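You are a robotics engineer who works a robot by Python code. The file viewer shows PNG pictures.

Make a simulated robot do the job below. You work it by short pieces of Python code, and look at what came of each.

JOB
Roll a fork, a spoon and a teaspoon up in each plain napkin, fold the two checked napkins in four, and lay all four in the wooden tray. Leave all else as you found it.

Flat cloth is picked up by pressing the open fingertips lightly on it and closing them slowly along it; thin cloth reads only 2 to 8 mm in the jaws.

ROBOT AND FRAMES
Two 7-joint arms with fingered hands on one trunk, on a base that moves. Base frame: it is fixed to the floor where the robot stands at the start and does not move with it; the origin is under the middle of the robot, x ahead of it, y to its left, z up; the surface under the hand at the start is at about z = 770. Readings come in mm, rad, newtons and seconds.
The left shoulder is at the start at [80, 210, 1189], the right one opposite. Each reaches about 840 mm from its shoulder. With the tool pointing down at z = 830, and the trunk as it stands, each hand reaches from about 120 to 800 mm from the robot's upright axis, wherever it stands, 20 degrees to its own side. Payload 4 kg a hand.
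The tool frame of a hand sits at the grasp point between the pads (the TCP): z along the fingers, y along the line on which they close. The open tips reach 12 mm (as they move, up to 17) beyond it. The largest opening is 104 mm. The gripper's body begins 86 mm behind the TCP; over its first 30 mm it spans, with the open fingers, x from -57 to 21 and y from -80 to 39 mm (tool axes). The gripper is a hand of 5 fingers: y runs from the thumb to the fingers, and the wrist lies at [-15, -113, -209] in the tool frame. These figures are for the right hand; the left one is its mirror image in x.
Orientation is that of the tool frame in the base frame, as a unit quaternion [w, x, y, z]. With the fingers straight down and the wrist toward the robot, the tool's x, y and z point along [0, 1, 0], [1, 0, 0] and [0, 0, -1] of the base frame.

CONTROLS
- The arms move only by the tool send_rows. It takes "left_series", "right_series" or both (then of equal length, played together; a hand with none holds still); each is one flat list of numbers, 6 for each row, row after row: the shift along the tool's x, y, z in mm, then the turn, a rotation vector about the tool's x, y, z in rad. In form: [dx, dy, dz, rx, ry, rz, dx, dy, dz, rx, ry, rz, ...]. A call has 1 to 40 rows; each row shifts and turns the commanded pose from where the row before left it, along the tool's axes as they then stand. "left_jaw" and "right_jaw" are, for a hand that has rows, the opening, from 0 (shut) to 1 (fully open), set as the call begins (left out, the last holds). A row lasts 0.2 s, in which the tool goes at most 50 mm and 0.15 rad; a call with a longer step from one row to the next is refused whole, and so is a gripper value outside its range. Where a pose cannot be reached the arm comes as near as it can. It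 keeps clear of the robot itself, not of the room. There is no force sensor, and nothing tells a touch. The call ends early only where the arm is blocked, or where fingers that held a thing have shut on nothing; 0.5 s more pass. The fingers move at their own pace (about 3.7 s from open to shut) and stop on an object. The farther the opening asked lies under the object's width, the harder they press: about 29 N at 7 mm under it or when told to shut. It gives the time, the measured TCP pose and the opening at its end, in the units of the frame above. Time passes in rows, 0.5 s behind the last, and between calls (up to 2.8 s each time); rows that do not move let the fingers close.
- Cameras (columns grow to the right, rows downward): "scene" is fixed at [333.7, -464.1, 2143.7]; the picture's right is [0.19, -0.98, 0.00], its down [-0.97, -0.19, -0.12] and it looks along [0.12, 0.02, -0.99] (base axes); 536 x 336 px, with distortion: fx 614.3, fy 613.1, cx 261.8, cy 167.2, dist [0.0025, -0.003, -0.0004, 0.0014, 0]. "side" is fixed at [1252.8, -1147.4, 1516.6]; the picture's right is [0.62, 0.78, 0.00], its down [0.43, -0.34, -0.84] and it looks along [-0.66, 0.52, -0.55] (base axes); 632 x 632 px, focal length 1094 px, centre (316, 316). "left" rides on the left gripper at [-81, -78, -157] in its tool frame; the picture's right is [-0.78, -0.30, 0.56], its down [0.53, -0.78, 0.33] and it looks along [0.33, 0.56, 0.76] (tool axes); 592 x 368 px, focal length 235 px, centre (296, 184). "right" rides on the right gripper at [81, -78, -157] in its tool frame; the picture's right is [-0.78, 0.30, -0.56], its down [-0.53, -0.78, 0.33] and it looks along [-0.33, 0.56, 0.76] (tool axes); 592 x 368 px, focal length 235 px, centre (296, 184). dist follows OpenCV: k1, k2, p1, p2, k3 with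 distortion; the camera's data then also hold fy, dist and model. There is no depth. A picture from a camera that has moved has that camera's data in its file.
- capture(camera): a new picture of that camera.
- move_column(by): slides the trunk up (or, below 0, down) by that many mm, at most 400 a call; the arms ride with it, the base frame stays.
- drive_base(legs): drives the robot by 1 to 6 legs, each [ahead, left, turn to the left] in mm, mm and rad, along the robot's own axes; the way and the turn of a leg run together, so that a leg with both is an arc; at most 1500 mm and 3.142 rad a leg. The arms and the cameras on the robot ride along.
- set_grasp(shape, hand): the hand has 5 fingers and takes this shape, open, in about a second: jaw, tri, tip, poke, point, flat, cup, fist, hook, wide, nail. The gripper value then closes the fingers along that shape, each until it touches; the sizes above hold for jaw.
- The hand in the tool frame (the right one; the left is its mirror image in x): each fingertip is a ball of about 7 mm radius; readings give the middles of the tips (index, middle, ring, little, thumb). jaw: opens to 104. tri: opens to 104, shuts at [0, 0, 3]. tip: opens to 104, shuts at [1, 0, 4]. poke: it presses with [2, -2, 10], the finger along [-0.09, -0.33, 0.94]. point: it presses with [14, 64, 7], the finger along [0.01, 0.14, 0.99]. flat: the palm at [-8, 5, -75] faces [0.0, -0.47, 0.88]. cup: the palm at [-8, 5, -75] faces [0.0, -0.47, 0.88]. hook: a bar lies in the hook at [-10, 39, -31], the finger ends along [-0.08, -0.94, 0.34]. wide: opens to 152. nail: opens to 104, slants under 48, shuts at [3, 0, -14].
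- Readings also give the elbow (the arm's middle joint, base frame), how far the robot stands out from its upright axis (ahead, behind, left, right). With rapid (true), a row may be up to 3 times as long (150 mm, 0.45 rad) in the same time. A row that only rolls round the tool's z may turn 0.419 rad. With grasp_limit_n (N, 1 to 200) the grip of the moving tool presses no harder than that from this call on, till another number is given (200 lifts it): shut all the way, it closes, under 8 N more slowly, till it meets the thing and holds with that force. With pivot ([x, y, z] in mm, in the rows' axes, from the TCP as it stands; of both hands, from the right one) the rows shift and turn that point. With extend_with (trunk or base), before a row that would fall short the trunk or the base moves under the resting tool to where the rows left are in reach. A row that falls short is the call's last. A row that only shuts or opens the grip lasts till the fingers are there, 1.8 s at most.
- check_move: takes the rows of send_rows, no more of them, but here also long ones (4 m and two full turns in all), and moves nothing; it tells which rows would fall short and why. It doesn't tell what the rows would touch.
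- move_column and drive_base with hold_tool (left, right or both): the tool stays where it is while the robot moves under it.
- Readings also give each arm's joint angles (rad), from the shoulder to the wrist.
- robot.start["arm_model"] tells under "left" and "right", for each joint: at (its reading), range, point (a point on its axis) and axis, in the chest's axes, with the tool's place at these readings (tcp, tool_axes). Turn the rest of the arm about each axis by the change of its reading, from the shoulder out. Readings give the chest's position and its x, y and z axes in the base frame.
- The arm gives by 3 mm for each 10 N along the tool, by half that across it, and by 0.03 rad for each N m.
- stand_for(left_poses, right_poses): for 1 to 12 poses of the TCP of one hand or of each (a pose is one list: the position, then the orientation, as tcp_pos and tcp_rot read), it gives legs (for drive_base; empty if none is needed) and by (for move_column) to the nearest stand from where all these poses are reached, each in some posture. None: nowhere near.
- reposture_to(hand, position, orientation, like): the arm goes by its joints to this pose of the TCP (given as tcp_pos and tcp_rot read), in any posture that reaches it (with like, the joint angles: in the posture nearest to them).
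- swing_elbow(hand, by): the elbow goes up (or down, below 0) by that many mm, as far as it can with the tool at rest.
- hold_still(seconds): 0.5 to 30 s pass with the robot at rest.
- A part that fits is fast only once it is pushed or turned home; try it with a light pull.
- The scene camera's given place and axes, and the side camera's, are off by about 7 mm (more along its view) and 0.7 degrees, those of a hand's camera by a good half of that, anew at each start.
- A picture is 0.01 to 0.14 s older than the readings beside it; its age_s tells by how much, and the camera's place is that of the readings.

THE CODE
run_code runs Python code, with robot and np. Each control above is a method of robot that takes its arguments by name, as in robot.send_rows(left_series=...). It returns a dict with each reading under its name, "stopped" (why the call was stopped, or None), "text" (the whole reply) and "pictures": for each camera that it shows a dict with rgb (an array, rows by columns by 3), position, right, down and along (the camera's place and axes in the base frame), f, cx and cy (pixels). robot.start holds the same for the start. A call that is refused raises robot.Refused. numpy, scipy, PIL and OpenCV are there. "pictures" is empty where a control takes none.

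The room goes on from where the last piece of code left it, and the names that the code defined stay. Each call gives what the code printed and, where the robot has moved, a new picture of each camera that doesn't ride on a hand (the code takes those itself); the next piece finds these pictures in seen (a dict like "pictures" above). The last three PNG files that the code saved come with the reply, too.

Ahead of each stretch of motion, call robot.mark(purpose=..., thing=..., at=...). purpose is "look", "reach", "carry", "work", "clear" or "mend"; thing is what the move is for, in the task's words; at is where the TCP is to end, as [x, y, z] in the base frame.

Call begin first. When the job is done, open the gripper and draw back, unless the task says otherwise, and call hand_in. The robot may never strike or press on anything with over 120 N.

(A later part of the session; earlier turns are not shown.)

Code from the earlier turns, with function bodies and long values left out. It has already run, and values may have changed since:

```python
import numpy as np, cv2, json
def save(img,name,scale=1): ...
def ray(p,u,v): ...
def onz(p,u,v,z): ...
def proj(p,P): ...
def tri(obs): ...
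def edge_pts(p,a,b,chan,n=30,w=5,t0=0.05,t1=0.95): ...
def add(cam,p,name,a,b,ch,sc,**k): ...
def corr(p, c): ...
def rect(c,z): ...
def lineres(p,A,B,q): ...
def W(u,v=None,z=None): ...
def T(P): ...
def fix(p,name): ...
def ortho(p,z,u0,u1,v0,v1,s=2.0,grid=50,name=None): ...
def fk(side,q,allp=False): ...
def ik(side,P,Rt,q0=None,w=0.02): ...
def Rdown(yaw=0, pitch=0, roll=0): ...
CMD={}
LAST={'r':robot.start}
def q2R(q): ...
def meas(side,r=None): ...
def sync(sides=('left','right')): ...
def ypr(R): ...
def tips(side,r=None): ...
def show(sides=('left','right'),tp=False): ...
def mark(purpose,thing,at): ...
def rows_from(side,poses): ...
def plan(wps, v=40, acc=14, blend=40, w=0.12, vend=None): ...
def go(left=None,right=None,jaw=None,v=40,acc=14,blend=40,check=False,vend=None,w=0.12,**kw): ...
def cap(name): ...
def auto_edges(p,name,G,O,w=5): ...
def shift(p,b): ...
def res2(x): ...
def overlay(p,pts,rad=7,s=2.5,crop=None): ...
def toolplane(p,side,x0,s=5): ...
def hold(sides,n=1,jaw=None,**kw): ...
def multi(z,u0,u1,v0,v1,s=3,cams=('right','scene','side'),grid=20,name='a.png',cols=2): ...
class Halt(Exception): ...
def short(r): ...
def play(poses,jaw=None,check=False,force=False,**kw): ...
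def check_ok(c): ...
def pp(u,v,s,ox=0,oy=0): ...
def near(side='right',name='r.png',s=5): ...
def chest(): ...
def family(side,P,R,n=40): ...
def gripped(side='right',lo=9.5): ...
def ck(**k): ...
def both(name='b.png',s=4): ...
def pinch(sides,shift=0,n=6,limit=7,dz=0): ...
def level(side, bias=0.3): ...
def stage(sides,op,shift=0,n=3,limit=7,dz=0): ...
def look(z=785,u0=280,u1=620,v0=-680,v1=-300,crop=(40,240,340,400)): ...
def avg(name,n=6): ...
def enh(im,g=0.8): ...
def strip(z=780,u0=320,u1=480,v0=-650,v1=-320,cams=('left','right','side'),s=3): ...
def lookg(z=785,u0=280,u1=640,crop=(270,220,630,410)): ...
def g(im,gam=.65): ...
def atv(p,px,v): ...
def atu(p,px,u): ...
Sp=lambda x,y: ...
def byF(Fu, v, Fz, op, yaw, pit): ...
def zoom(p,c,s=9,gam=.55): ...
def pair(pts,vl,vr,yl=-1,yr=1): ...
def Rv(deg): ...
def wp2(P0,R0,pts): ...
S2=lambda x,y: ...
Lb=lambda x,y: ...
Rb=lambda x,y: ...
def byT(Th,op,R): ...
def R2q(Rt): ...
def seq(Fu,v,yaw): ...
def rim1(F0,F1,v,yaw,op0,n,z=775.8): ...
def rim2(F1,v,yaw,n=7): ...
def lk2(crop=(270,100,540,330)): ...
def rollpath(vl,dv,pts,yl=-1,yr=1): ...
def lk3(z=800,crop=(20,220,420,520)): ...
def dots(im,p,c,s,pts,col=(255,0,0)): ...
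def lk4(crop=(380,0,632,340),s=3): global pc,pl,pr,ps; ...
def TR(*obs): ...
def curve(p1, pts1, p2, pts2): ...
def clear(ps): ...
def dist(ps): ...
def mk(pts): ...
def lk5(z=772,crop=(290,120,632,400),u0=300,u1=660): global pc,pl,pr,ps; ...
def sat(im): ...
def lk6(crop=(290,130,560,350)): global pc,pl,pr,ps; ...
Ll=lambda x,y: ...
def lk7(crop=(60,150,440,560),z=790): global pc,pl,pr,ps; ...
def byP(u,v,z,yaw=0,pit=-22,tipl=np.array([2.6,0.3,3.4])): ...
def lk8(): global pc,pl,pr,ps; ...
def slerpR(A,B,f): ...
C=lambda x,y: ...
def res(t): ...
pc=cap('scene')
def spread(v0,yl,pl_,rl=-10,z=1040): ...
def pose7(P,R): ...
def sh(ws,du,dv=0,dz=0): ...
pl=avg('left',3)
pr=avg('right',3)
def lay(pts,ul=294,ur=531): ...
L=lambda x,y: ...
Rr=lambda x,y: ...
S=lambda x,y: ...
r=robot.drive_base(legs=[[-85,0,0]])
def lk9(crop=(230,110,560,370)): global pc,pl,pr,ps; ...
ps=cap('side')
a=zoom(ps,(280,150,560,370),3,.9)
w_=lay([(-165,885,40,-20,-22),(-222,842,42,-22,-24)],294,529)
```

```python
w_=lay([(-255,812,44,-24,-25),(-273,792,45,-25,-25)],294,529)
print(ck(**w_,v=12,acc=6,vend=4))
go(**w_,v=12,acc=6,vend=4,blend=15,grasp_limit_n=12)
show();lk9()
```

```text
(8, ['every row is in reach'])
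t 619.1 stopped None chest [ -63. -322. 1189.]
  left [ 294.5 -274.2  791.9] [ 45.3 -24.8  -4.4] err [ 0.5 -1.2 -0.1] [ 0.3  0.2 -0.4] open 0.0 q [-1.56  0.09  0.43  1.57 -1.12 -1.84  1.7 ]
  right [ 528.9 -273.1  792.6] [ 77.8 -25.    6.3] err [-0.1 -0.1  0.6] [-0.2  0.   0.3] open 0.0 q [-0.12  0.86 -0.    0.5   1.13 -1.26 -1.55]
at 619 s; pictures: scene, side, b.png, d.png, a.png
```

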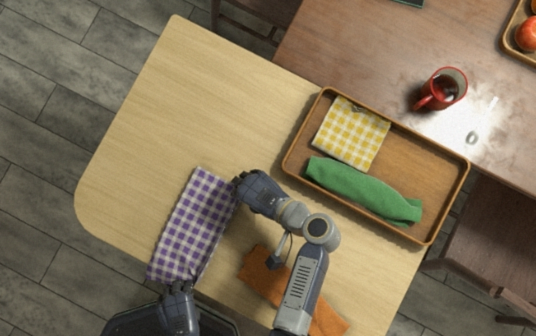

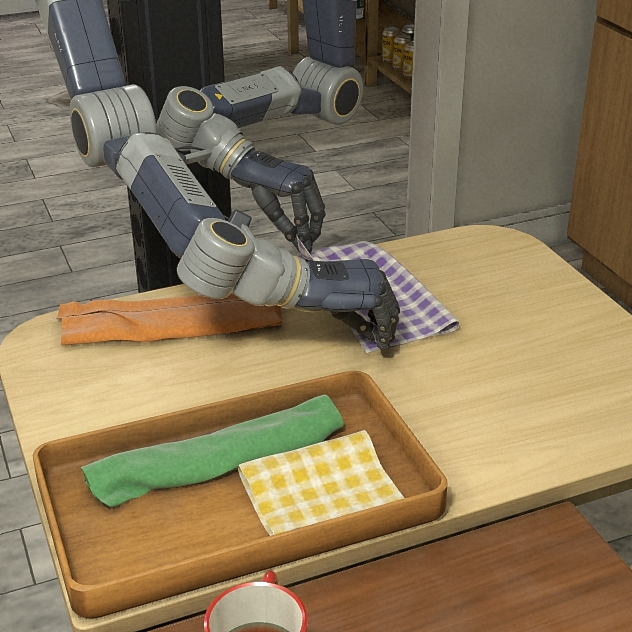

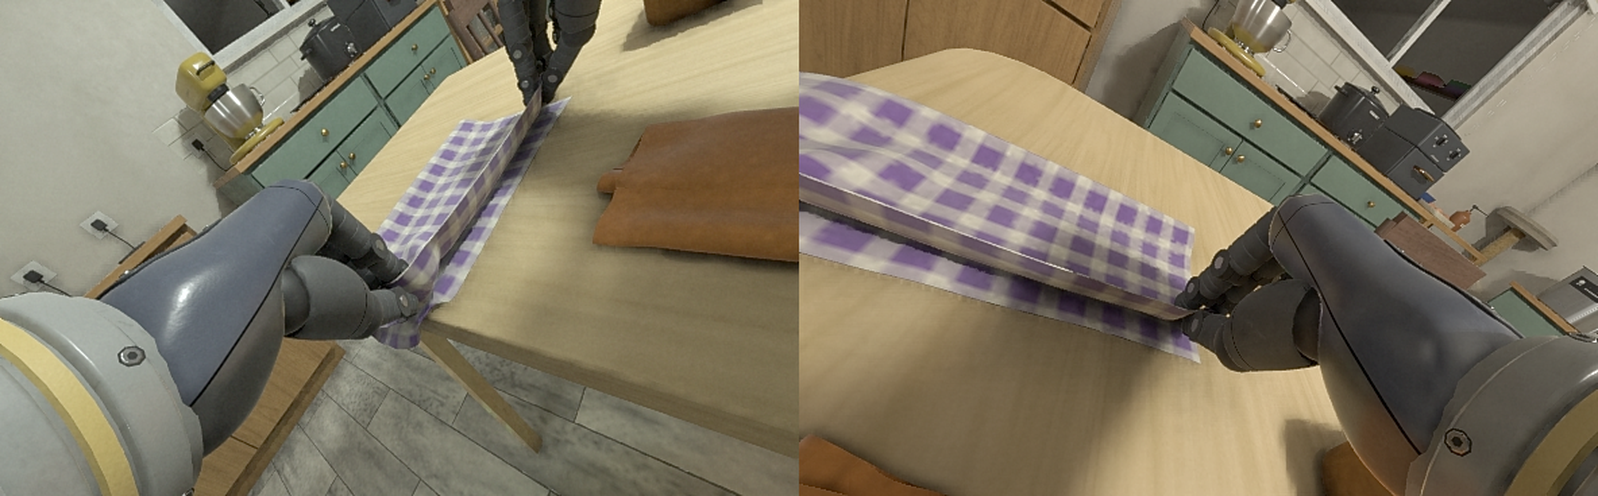

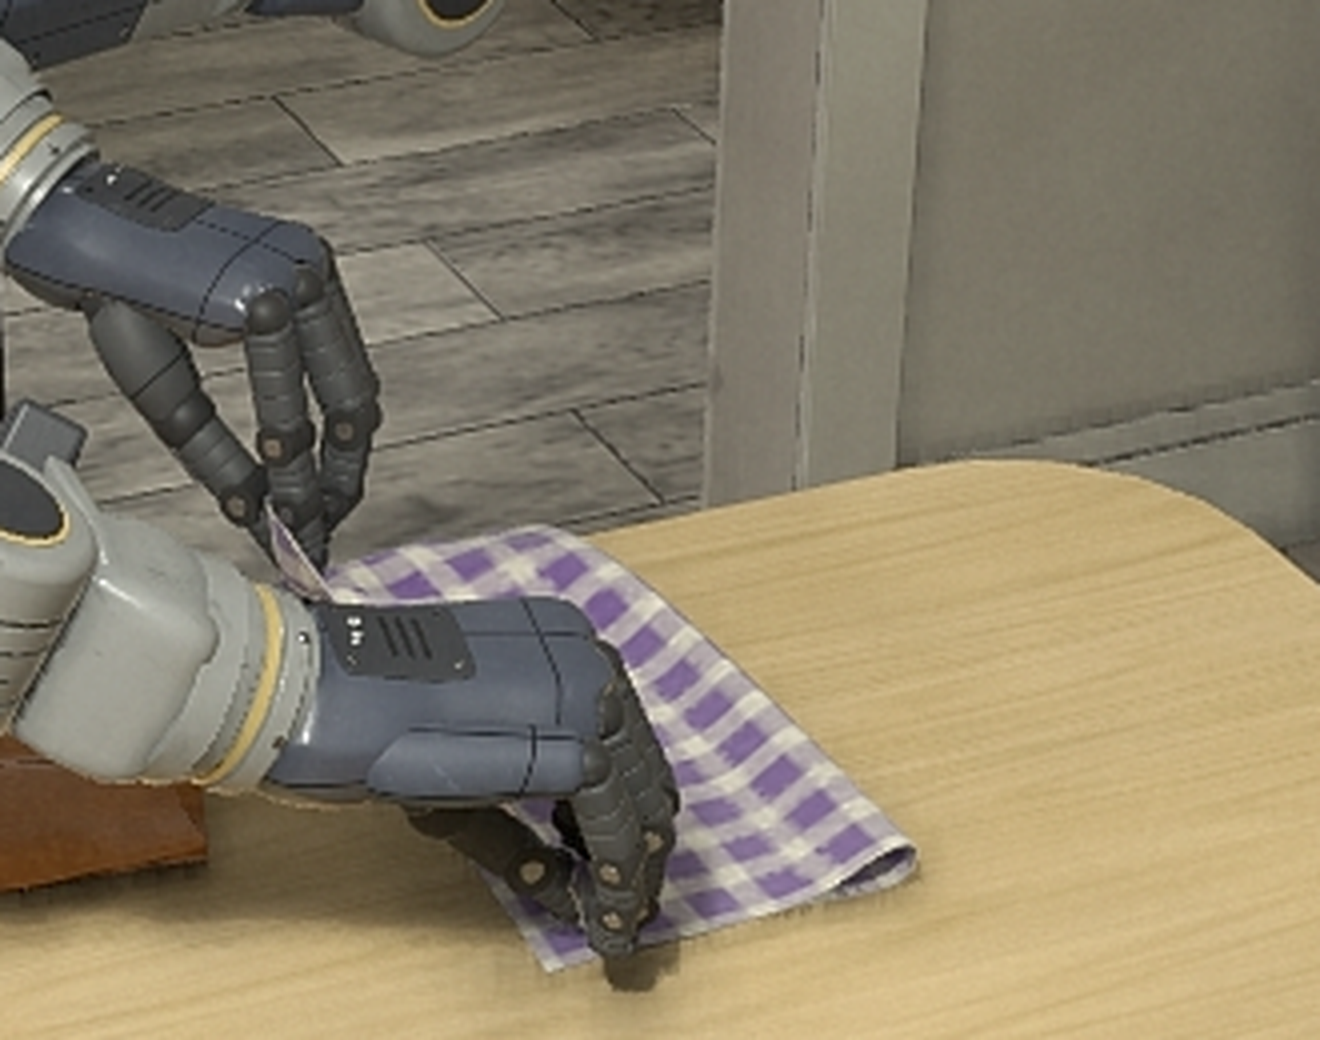

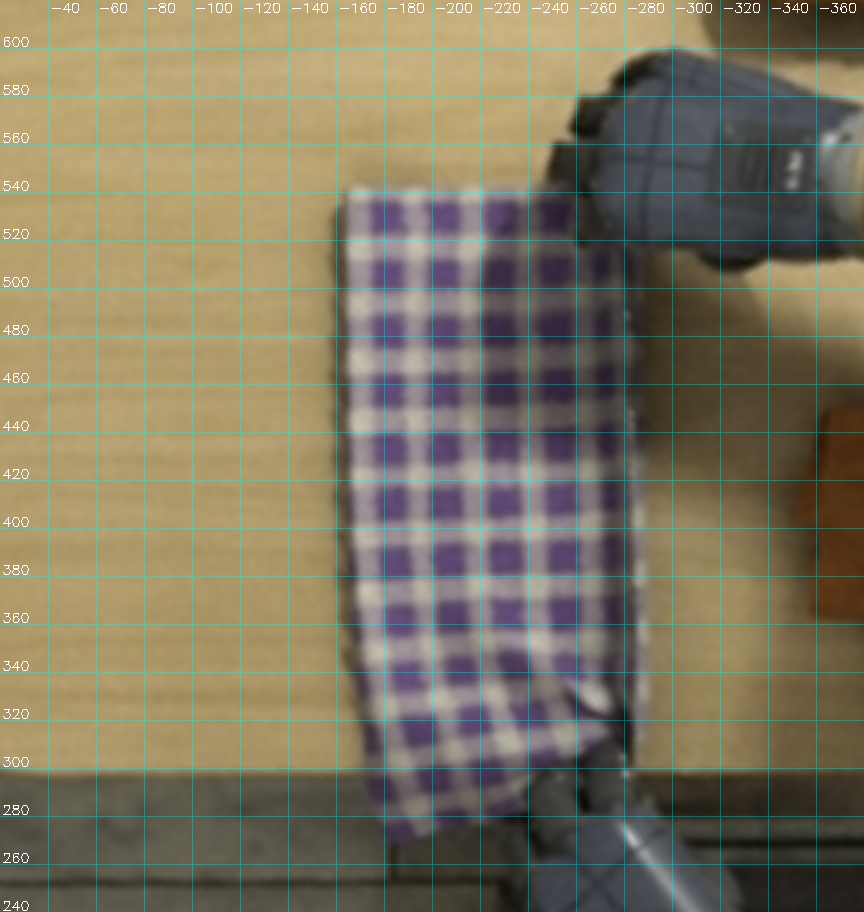

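```python
mark('mend','purple checked napkin',(294,-240,808))
w_=lay([(-235,840,43,-22,-24),(-165,900,40,-20,-22),(-122,893,38,-18,-22)],295,530)
print(ck(**w_,v=24,acc=8,vend=6))
go(**w_,v=24,acc=8,vend=6,blend=25,grasp_limit_n=12)
ps=cap('side');a=zoom(ps,(280,150,560,370),3,.9)
w_=lay([(-163,880,41,-20,-22),(-212,838,44,-24,-25),(-240,809,48,-27,-28)],295,530)
w_['left'][-1]=(np.array(w_['left'][-1][0])+[0,3,0],w_['left'][-1][1])
print(ck(**w_,v=18,acc=6))
go(**w_,v=18,acc=6,vend=5,blend=20,grasp_limit_n=12)
show();lk9();save(np.hstack([a,zoom(ps,(260,150,540,370),3,.9)]),'d.png')
```

```text
(11, ['every row is in reach'])
(11, ['every row is in reach'])
t 625.6 stopped None chest [ -63. -321. 1189.]
  left [ 295.  -237.4  808.8] [ 47.7 -26.9  -4.1] err [ 0.  -0.4 -0.2] [-0.3  0.1 -0.1] open 0.0 q [-1.48  0.02  0.38  1.67 -1.14 -1.88  1.67]
  right [ 530.4 -240.   810.2] [ 78.2 -27.7   5.8] err [ 0.4 -0.   1.2] [ 0.2  0.3 -0.2] open 0.0 q [-0.18  0.87  0.04  0.5   1.15 -1.23 -1.54]
at 626 s; pictures: scene, side, b.png, a.png, d.png
```

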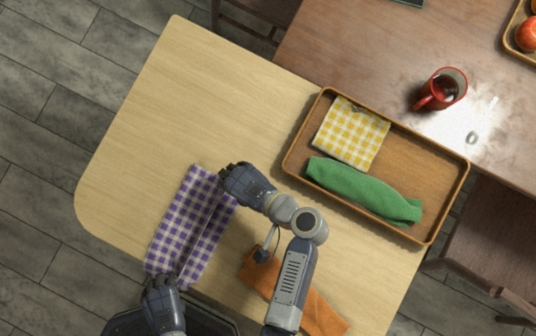

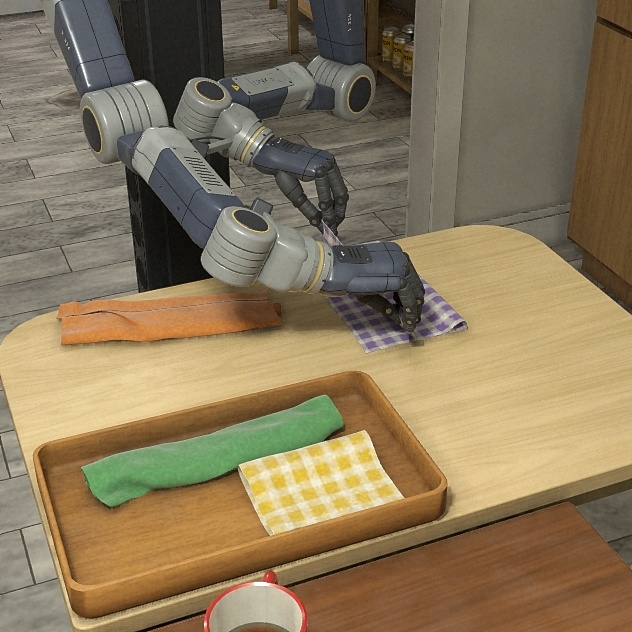

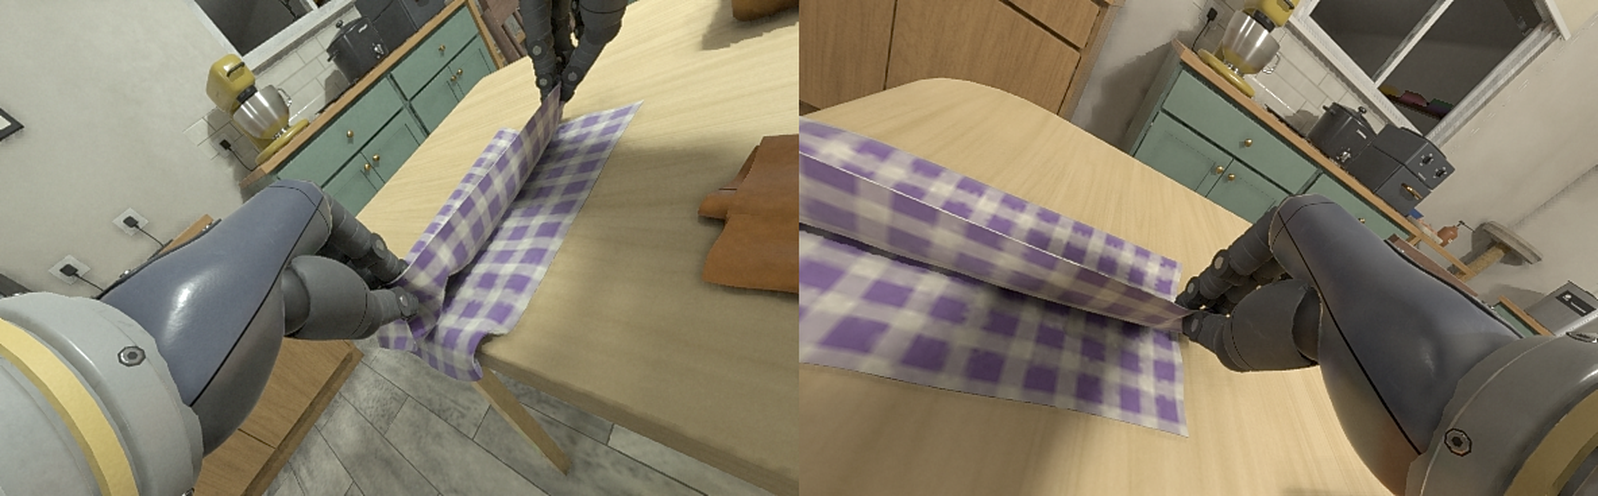

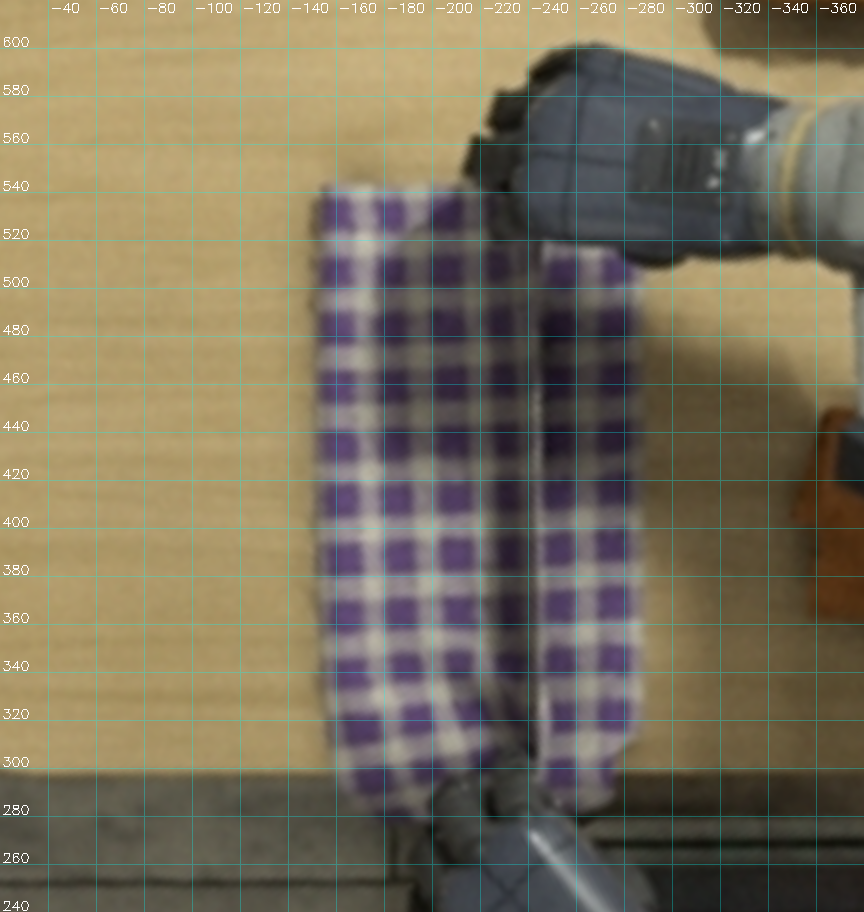

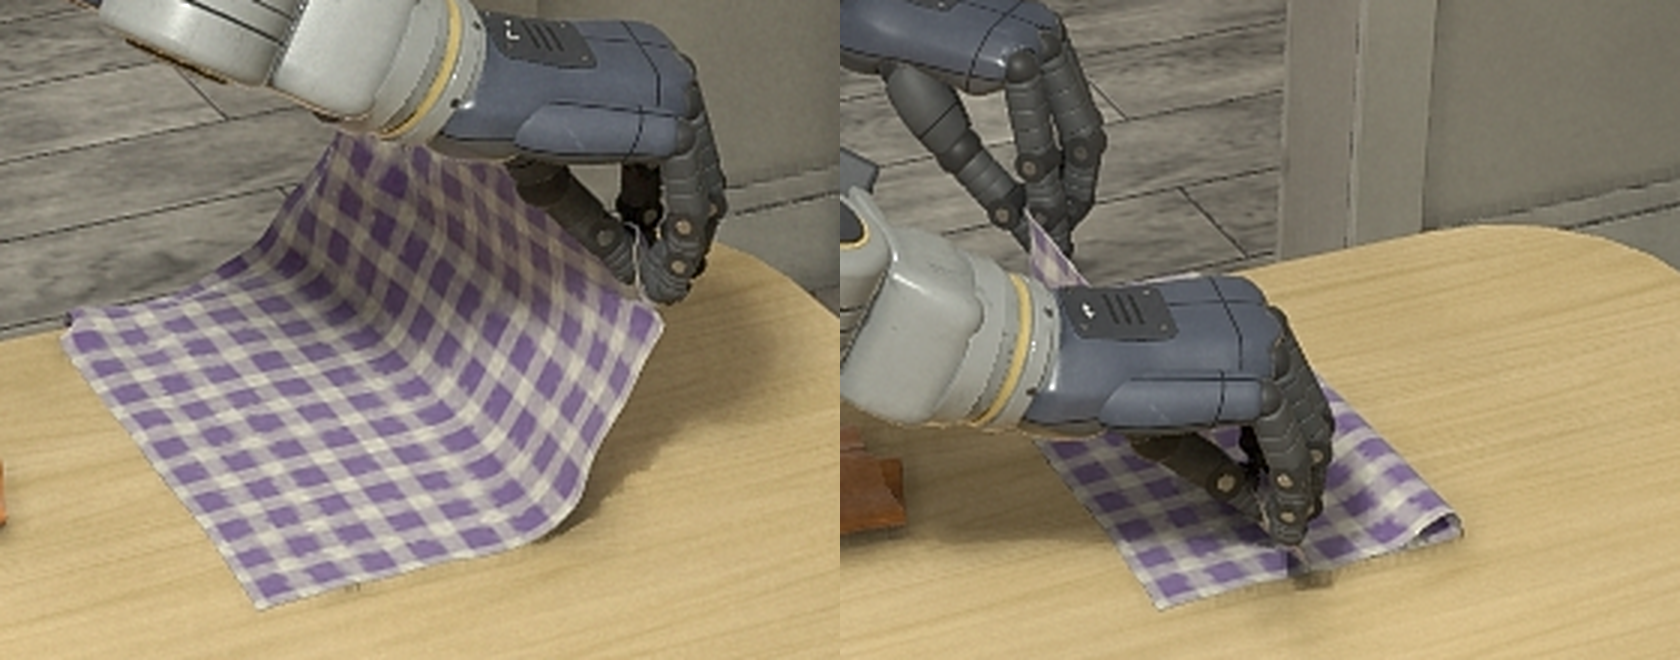

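```python
mark('clear','purple checked napkin',(293,-262,830))
Pl,Rl=CMD['left'];Pr,Rr_=CMD['right']
off=[(0,0),(-2,0),(-6,1),(-11,2),(-16,4),(-21,8),(-24,14),(-26,22)]
play({'left':[(Pl+[0,a,b],Rl) for a,b in off],'right':[(Pr+[0,a,b],Rr_) for a,b in off]},jaw={'left':26,'right':26})
show();lk9()
```

```text
t 628.2 stopped None chest [ -63. -322. 1189.]
  left [ 294.8 -264.1  830.4] [ 47.7 -26.9  -4. ] err [-0.2 -1.1 -0.6] [-0.3  0.1  0. ] open 27.0 q [-1.48  0.12  0.36  1.65 -1.2  -1.92  1.6 ]
  right [ 529.7 -266.4  831.7] [ 78.2 -27.7   5.8] err [-0.3 -0.4  0.7] [ 0.2  0.3 -0.2] open 26.6 q [-0.11  0.84 -0.02  0.63  1.16 -1.3  -1.46]
at 628 s; pictures: scene, side, b.png, d.png, a.png
```

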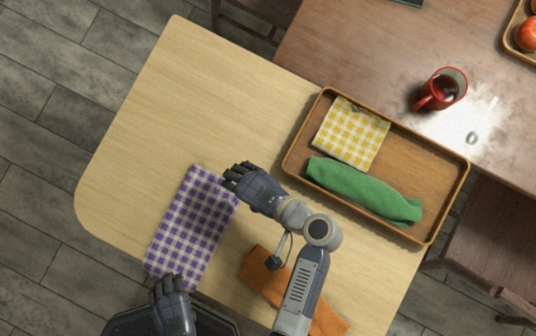

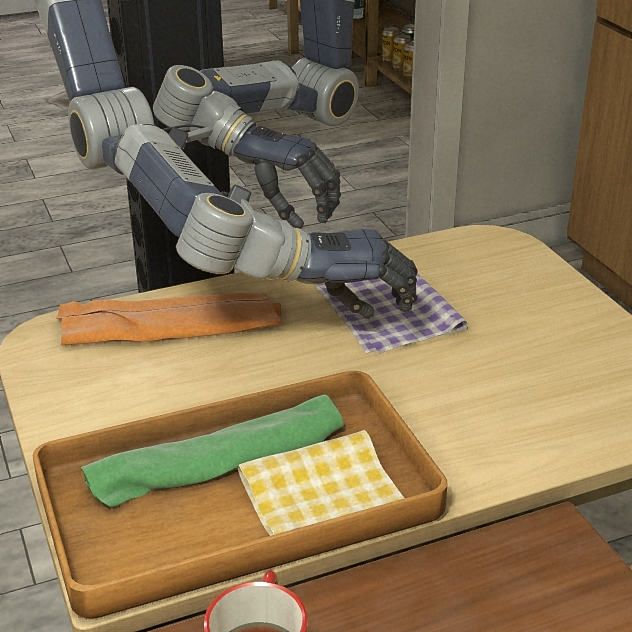

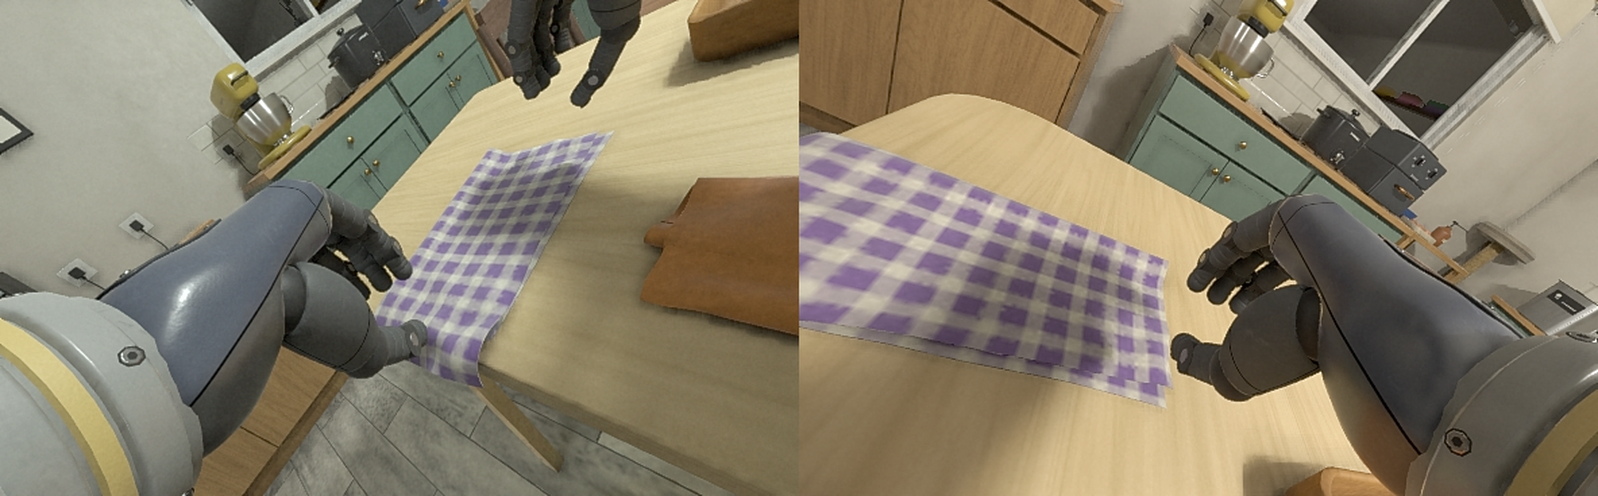

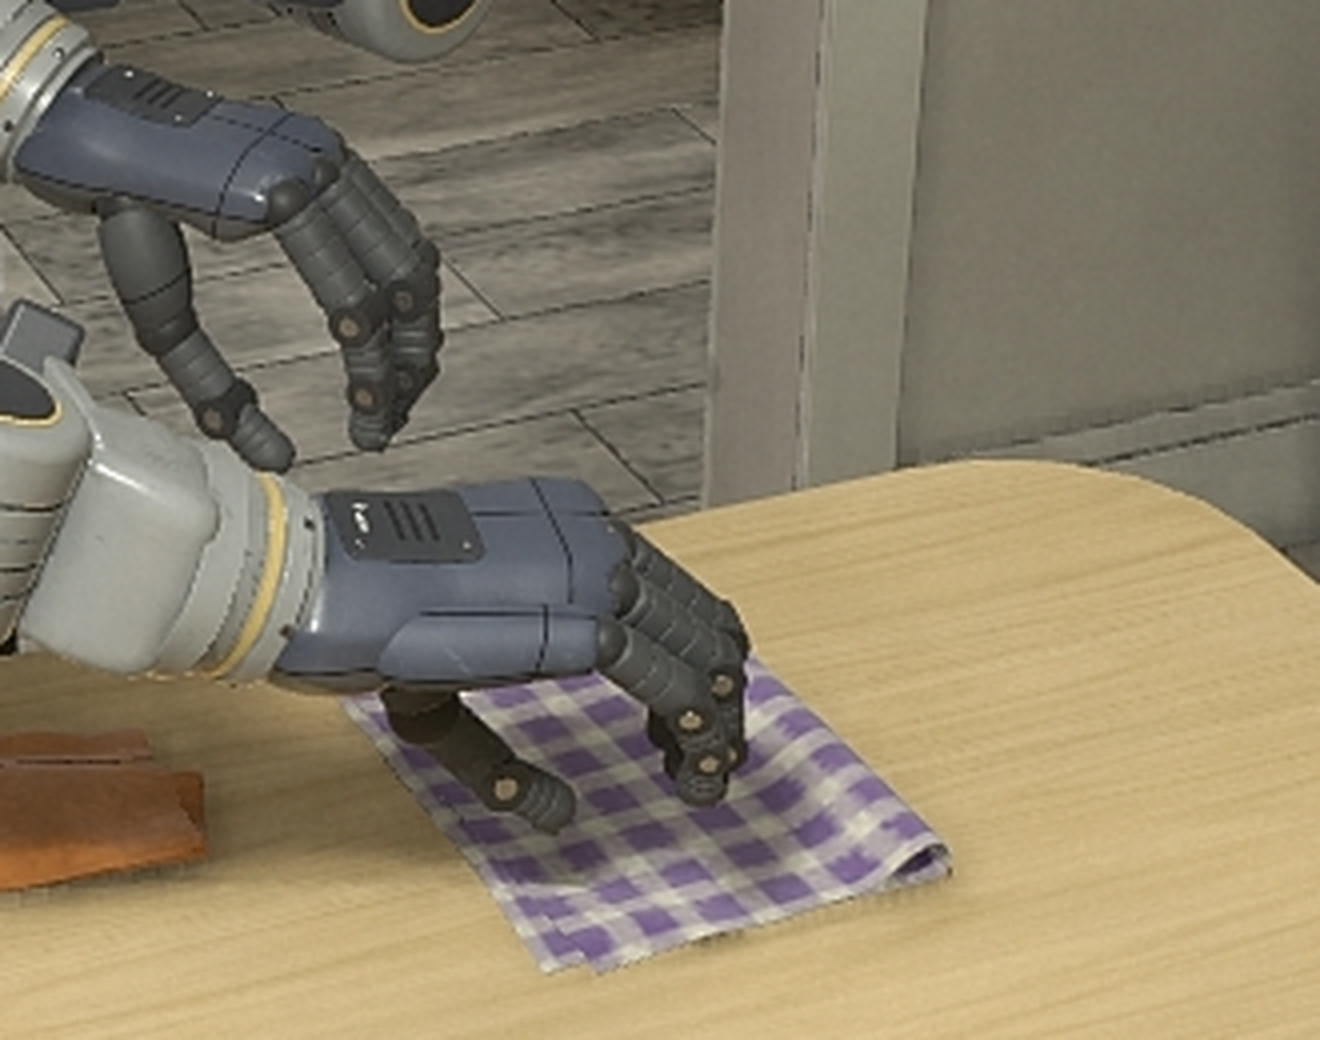

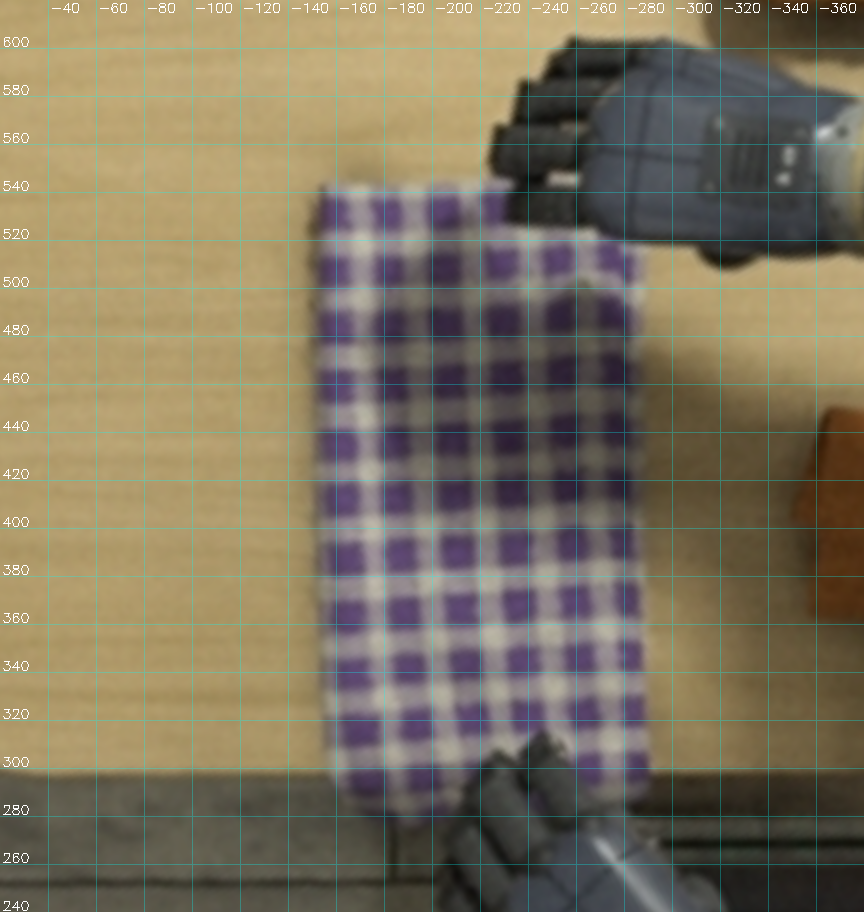

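```python
p0=byF(312,-220,815,46,0,-15)
wl=[((305,-215,870),Rdown(30,-24)),((350,-100,890),Rdown(-5,-20)),((390,-10,890),Rdown(-45,-20))]
wr=[((520,-268,862),Rdown(70,-22)),((420,-265,868),Rdown(38,-16)),p0]
k=dict(v=40,acc=10,vend=8,blend=40,w=0.14)
pp_=plan(dict(left=wl,right=wr),**k);print(clear(pp_));print(ck(left=wl,right=wr,**k))
mark('reach','purple checked napkin',p0[0])
go(left=wl,right=wr,jaw={'right':46},**k)
show(['right'],True);lk9()
pr=avg('right',4);save(zoom(pr,(150,130,360,330),5,.7),'b.png')
```

```text
[137. 132. 125. 107.  92.  77.  70.  72.  73.  81.  96. 113. 128. 138. 143.]
(15, ['every row is in reach'])
t 632.5 stopped None chest [ -64. -320. 1189.]
  right [ 281.7 -219.3  812. ] [ -0.  -14.9  -0. ] err [-0.3  0.7  0.9] [-0.   0.1 -0. ] open 46.0 q [-0.85  0.17 -0.43  1.67 -0.79 -1.53  1.21]
    tool tips [[6.4, 30.1, 3.9], [-11.3, 29.7, 3.8], [-26.7, 29.7, -0.6], [-43.0, 31.6, -11.9], [0.0, -30.3, 4.1]]
    tips [[311.8, -212.9, 816.0], [311.4, -230.6, 816.0], [310.3, -246.0, 820.2], [309.2, -262.3, 831.6], [253.5, -219.2, 800.2]]
at 632 s; pictures: scene, side, d.png, a.png, b.png
```

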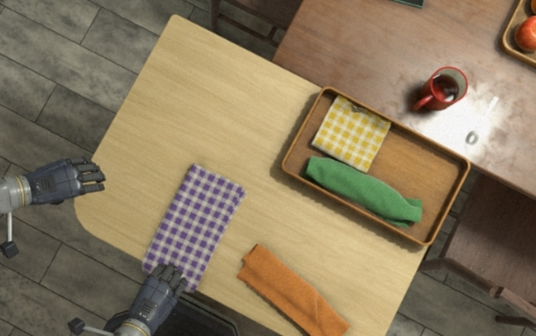

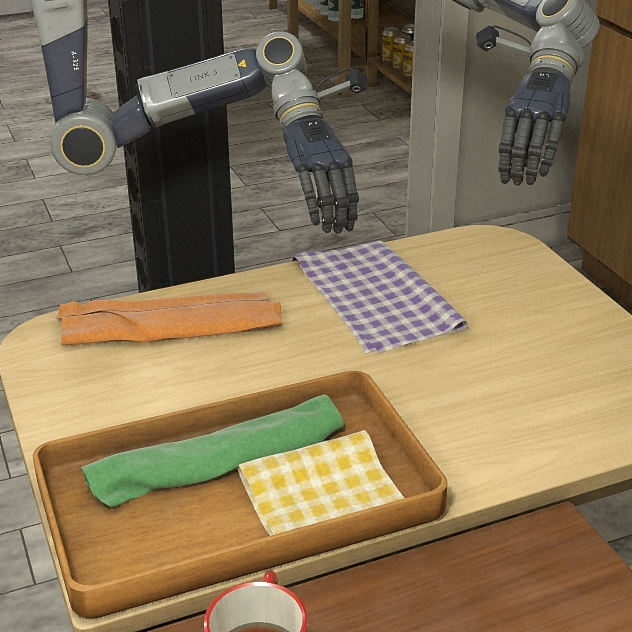

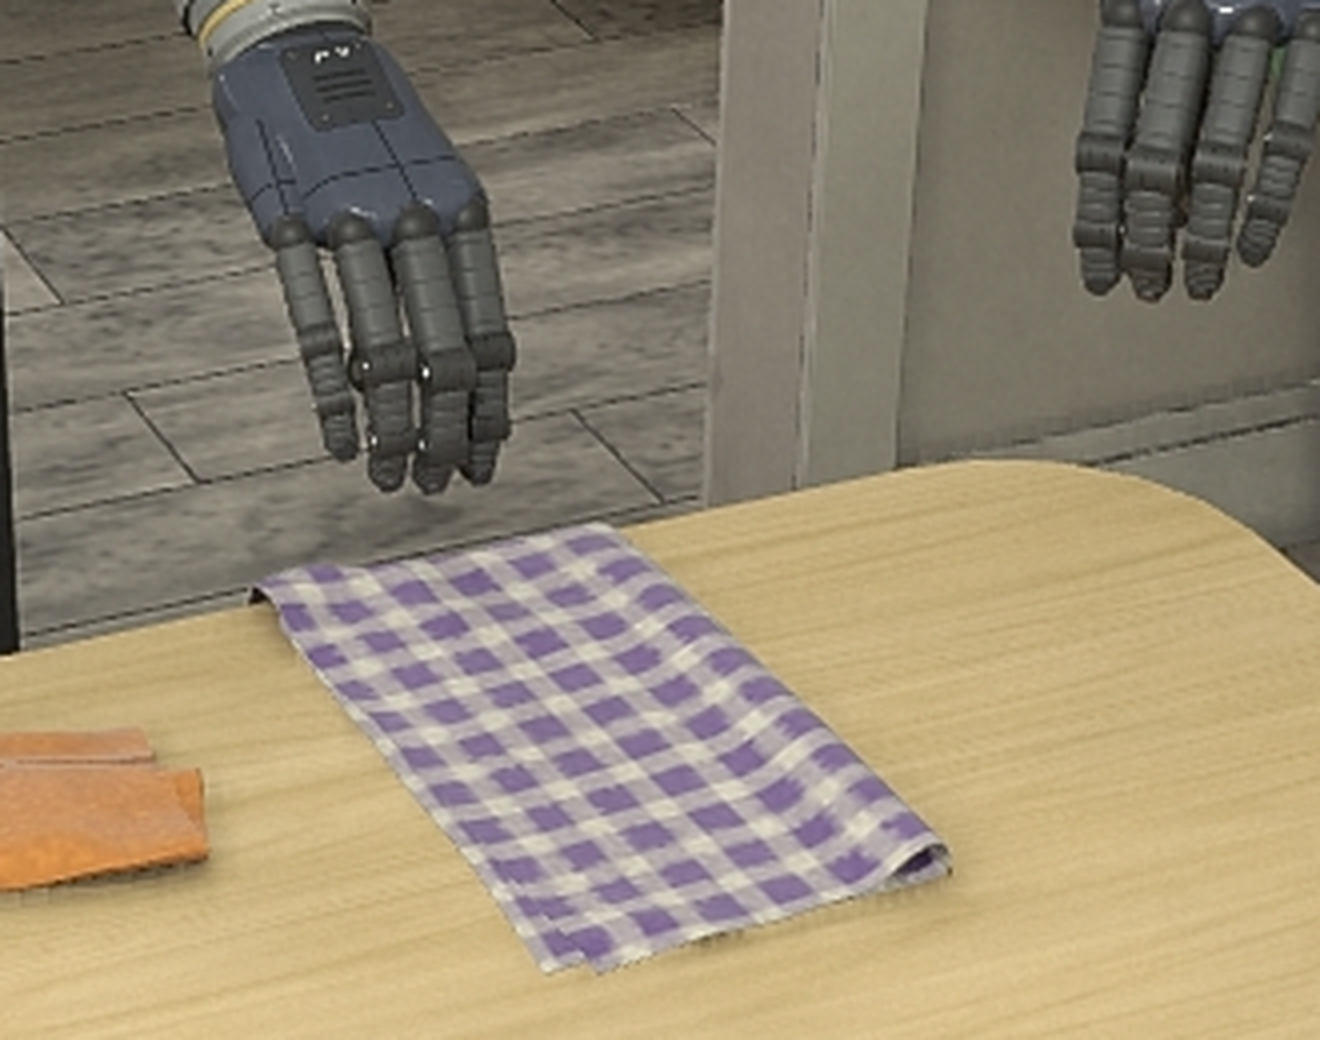

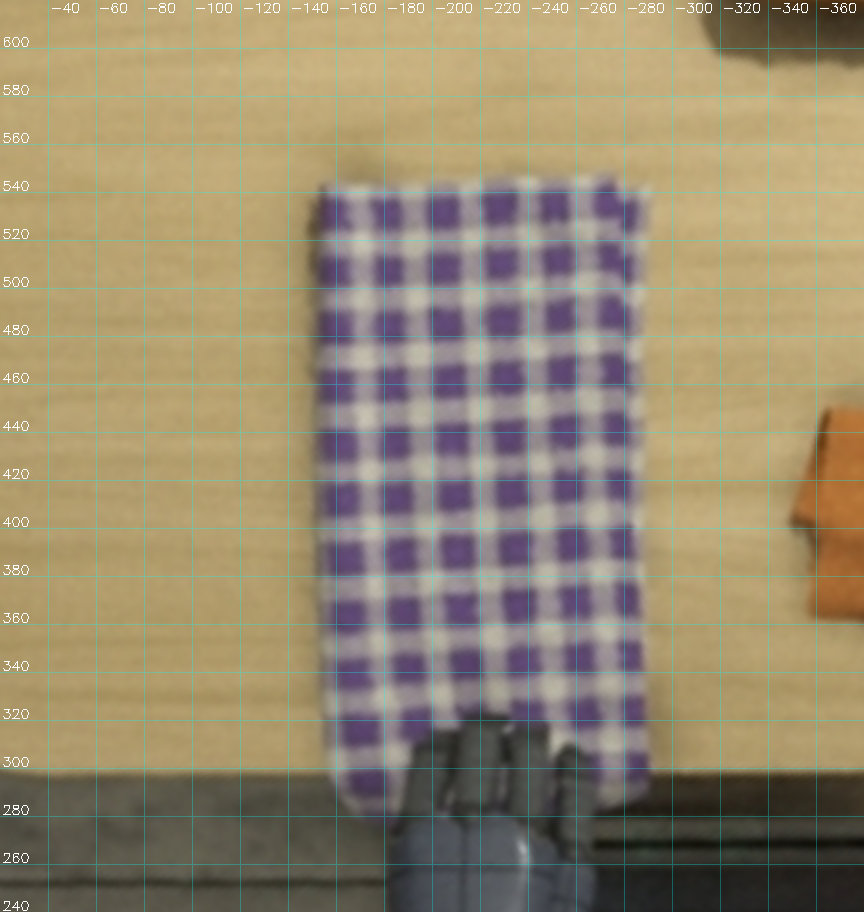

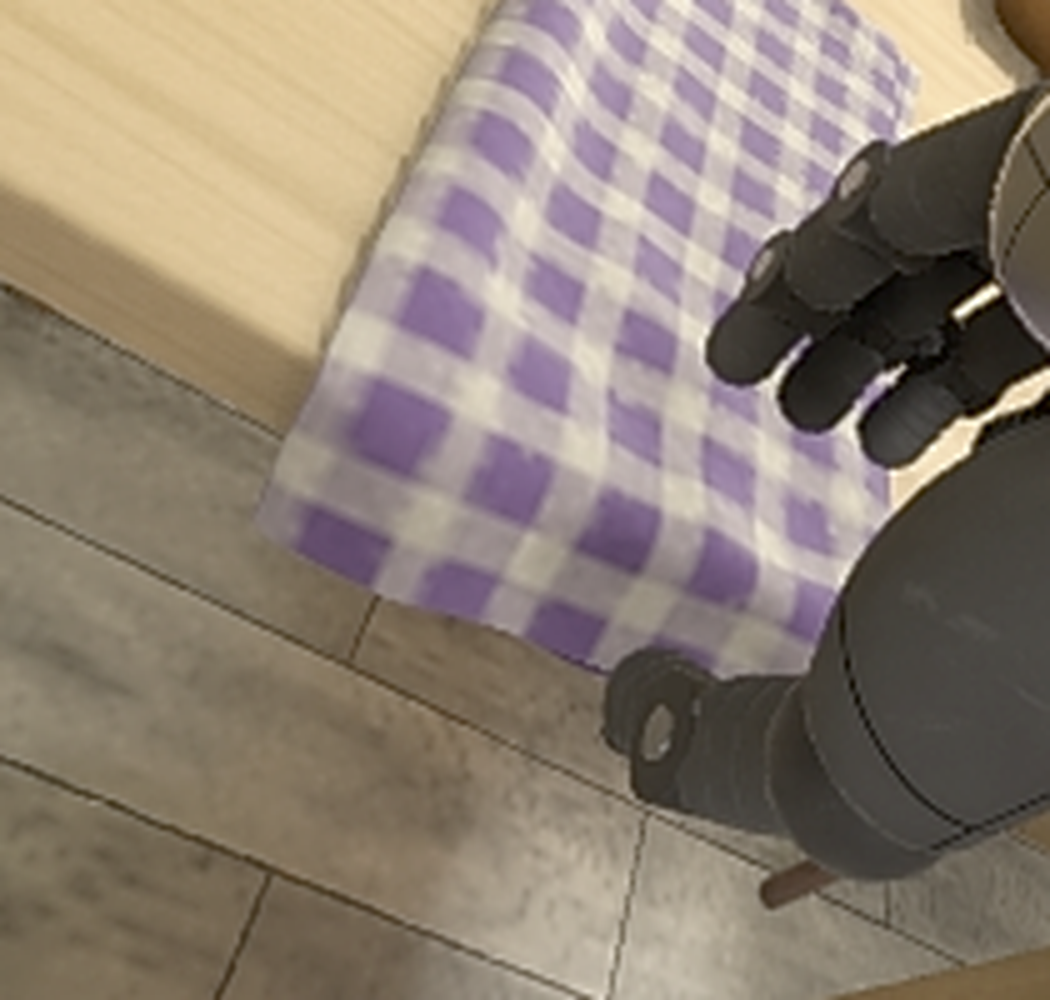

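```python
Rr=lambda x,y:pp(x,y,5,150,130)
pl=avg('left',4);save(zoom(pl,(380,120,592,368),4,.7),'a.png')
for px in [(262,530),(375,592),(480,622),(600,672),(740,678)]:
    print(px,[T(onz(pr,*Rr(*px),z)).round(0).tolist() for z in (752,758,764,770)])
for px in [(620,530),(725,568),(505,480),(640,335),(630,420)]:
    print('chk',px,[T(onz(pr,*Rr(*px),z)).round(0).tolist() for z in (770,775)])
```

```text
(262, 530) [[275.0, -164.0, 752.0], [272.0, -163.0, 758.0], [269.0, -162.0, 764.0], [265.0, -161.0, 770.0]]
(375, 592) [[275.0, -187.0, 752.0], [271.0, -185.0, 758.0], [268.0, -183.0, 764.0], [265.0, -182.0, 770.0]]
(480, 622) [[279.0, -207.0, 752.0], [275.0, -205.0, 758.0], [272.0, -203.0, 764.0], [268.0, -200.0, 770.0]]
(600, 672) [[281.0, -234.0, 752.0], [278.0, -231.0, 758.0], [274.0, -228.0, 764.0], [271.0, -225.0, 770.0]]
(740, 678) [[295.0, -267.0, 752.0], [291.0, -263.0, 758.0], [287.0, -259.0, 764.0], [283.0, -255.0, 770.0]]
chk (620, 530) [[299.0, -221.0, 770.0], [295.0, -219.0, 775.0]]
chk (725, 568) [[304.0, -247.0, 770.0], [300.0, -244.0, 775.0]]
chk (505, 480) [[296.0, -196.0, 770.0], [292.0, -194.0, 775.0]]
chk (640, 335) [[347.0, -214.0, 770.0], [342.0, -212.0, 775.0]]
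chk (630, 420) [[325.0, -217.0, 770.0], [320.0, -215.0, 775.0]]
at 632 s; pictures: a.png
```

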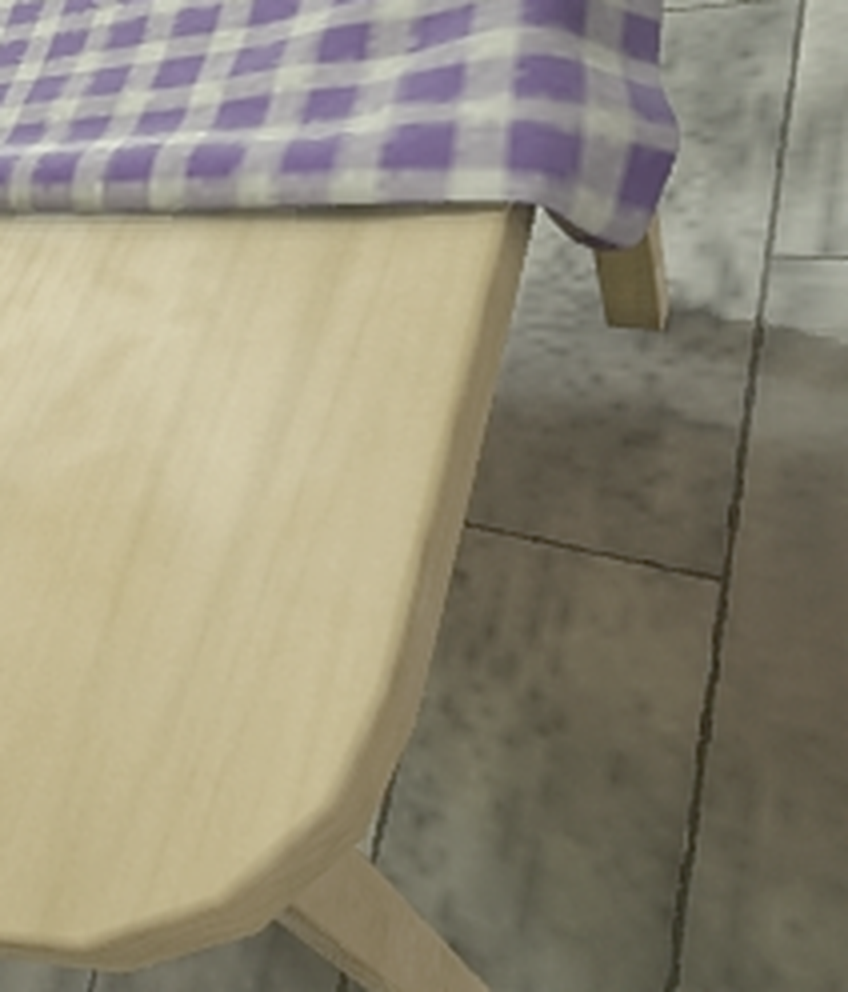

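```python
L=lambda x,y:pp(x,y,4,380,120)
curve(pr,[Rr(*q) for q in [(262,530),(375,592),(480,622),(600,672)]],pl,[L(*q) for q in [(600,250),(638,245),(665,190),(680,135),(664,90),(660,0)]])
save(zoom(pl,(490,60,580,195),8,.6),'a.png')
for X in [(277,-220,760),(282,-220,755),(290,-220,750),(297.5,-220,770.5)]: print(X,(proj(pl,W(X))-[490,60])*8)
```

```text
[ 279.  -165.1  745.2] [0.0, 0.0]
   [ 271.6 -185.1  757.3] [0.0, 0.0]
   [ 275.6 -205.1  757.2] [0.2, 0.2]
   [ 279.1 -232.2  755.1] [0.2, 0.2]
(277, -220, 760) [444.384 553.031]
(282, -220, 755) [391.083 585.015]
(290, -220, 750) [309.265 617.564]
(297.5, -220, 770.5) [214.449 516.698]
at 632 s; pictures: a.png
```

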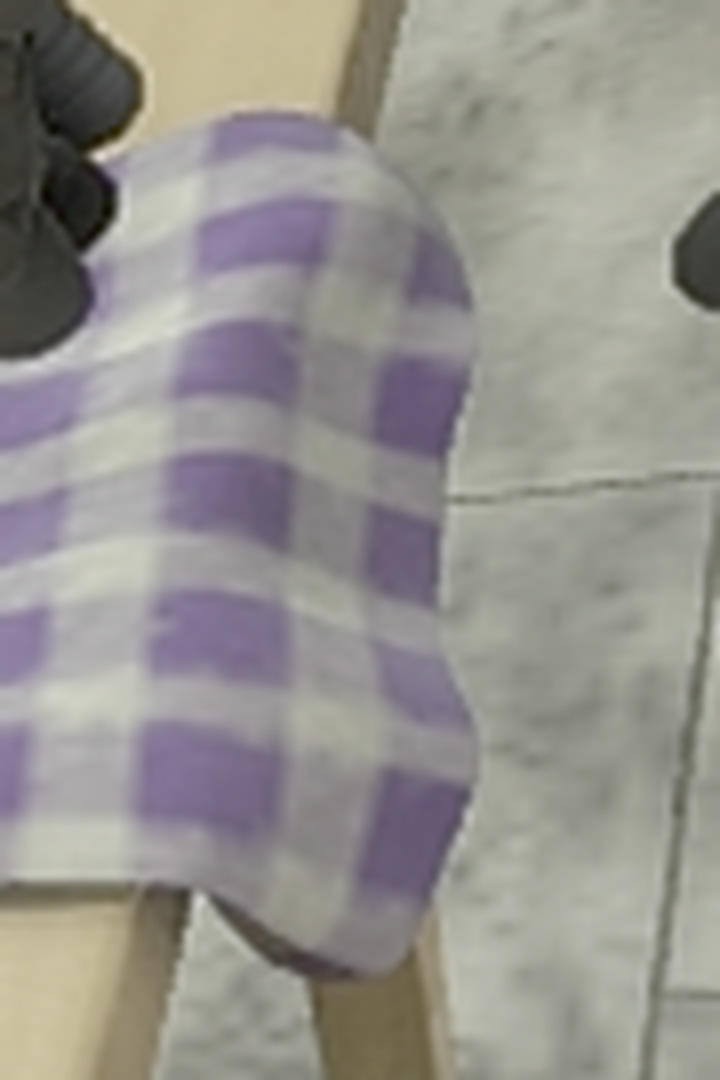

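```python
def byT(Tu,v,Tz,op,yaw,pit):
    R=Rdown(yaw,pit);P=np.array([Tu,v,Tz],float)+R[:,1]*(op/2+7)-R[:,2]*3.5;P[1]=v;return (P,R)
v=-219
wp=[byT(252,v,775,60,0,-26),byT(258,v,741,60,0,-35),byT(286,v,740.5,60,0,-35)]
k=dict(v=14,acc=6,vend=4,blend=10)
print(ck(right=wp,**k))
go(right=wp,jaw={'right':60},**k)
show(['right'],True)
pl=avg('left',2);pr=avg('right',2)
save(zoom(pl,(470,50,592,215),6,.6),'a.png');save(zoom(pr,(150,130,360,330),5,.7),'b.png')
```

```text
(8, ['every row is in reach'])
t 634.4 stopped None chest [ -64. -320. 1189.]
  right [ 314.3 -219.2  765. ] [ -0.1 -34.8  -0.1] err [-0.  -0.2  0.4] [-0.1  0.2 -0.1] open 59.0 q [-0.85  0.1  -0.48  1.36 -1.23 -1.31  1.62]
    tool tips [[6.5, 37.2, 4.0], [-10.9, 36.6, 4.5], [-27.4, 37.3, -0.4], [-41.1, 39.9, -12.4], [0.3, -37.9, 3.3]]
    tips [[347.1, -212.7, 783.0], [346.9, -230.1, 782.2], [344.6, -246.6, 786.7], [339.9, -260.3, 798.0], [285.1, -218.8, 740.6]]
at 634 s; pictures: scene, side, a.png, b.png
```

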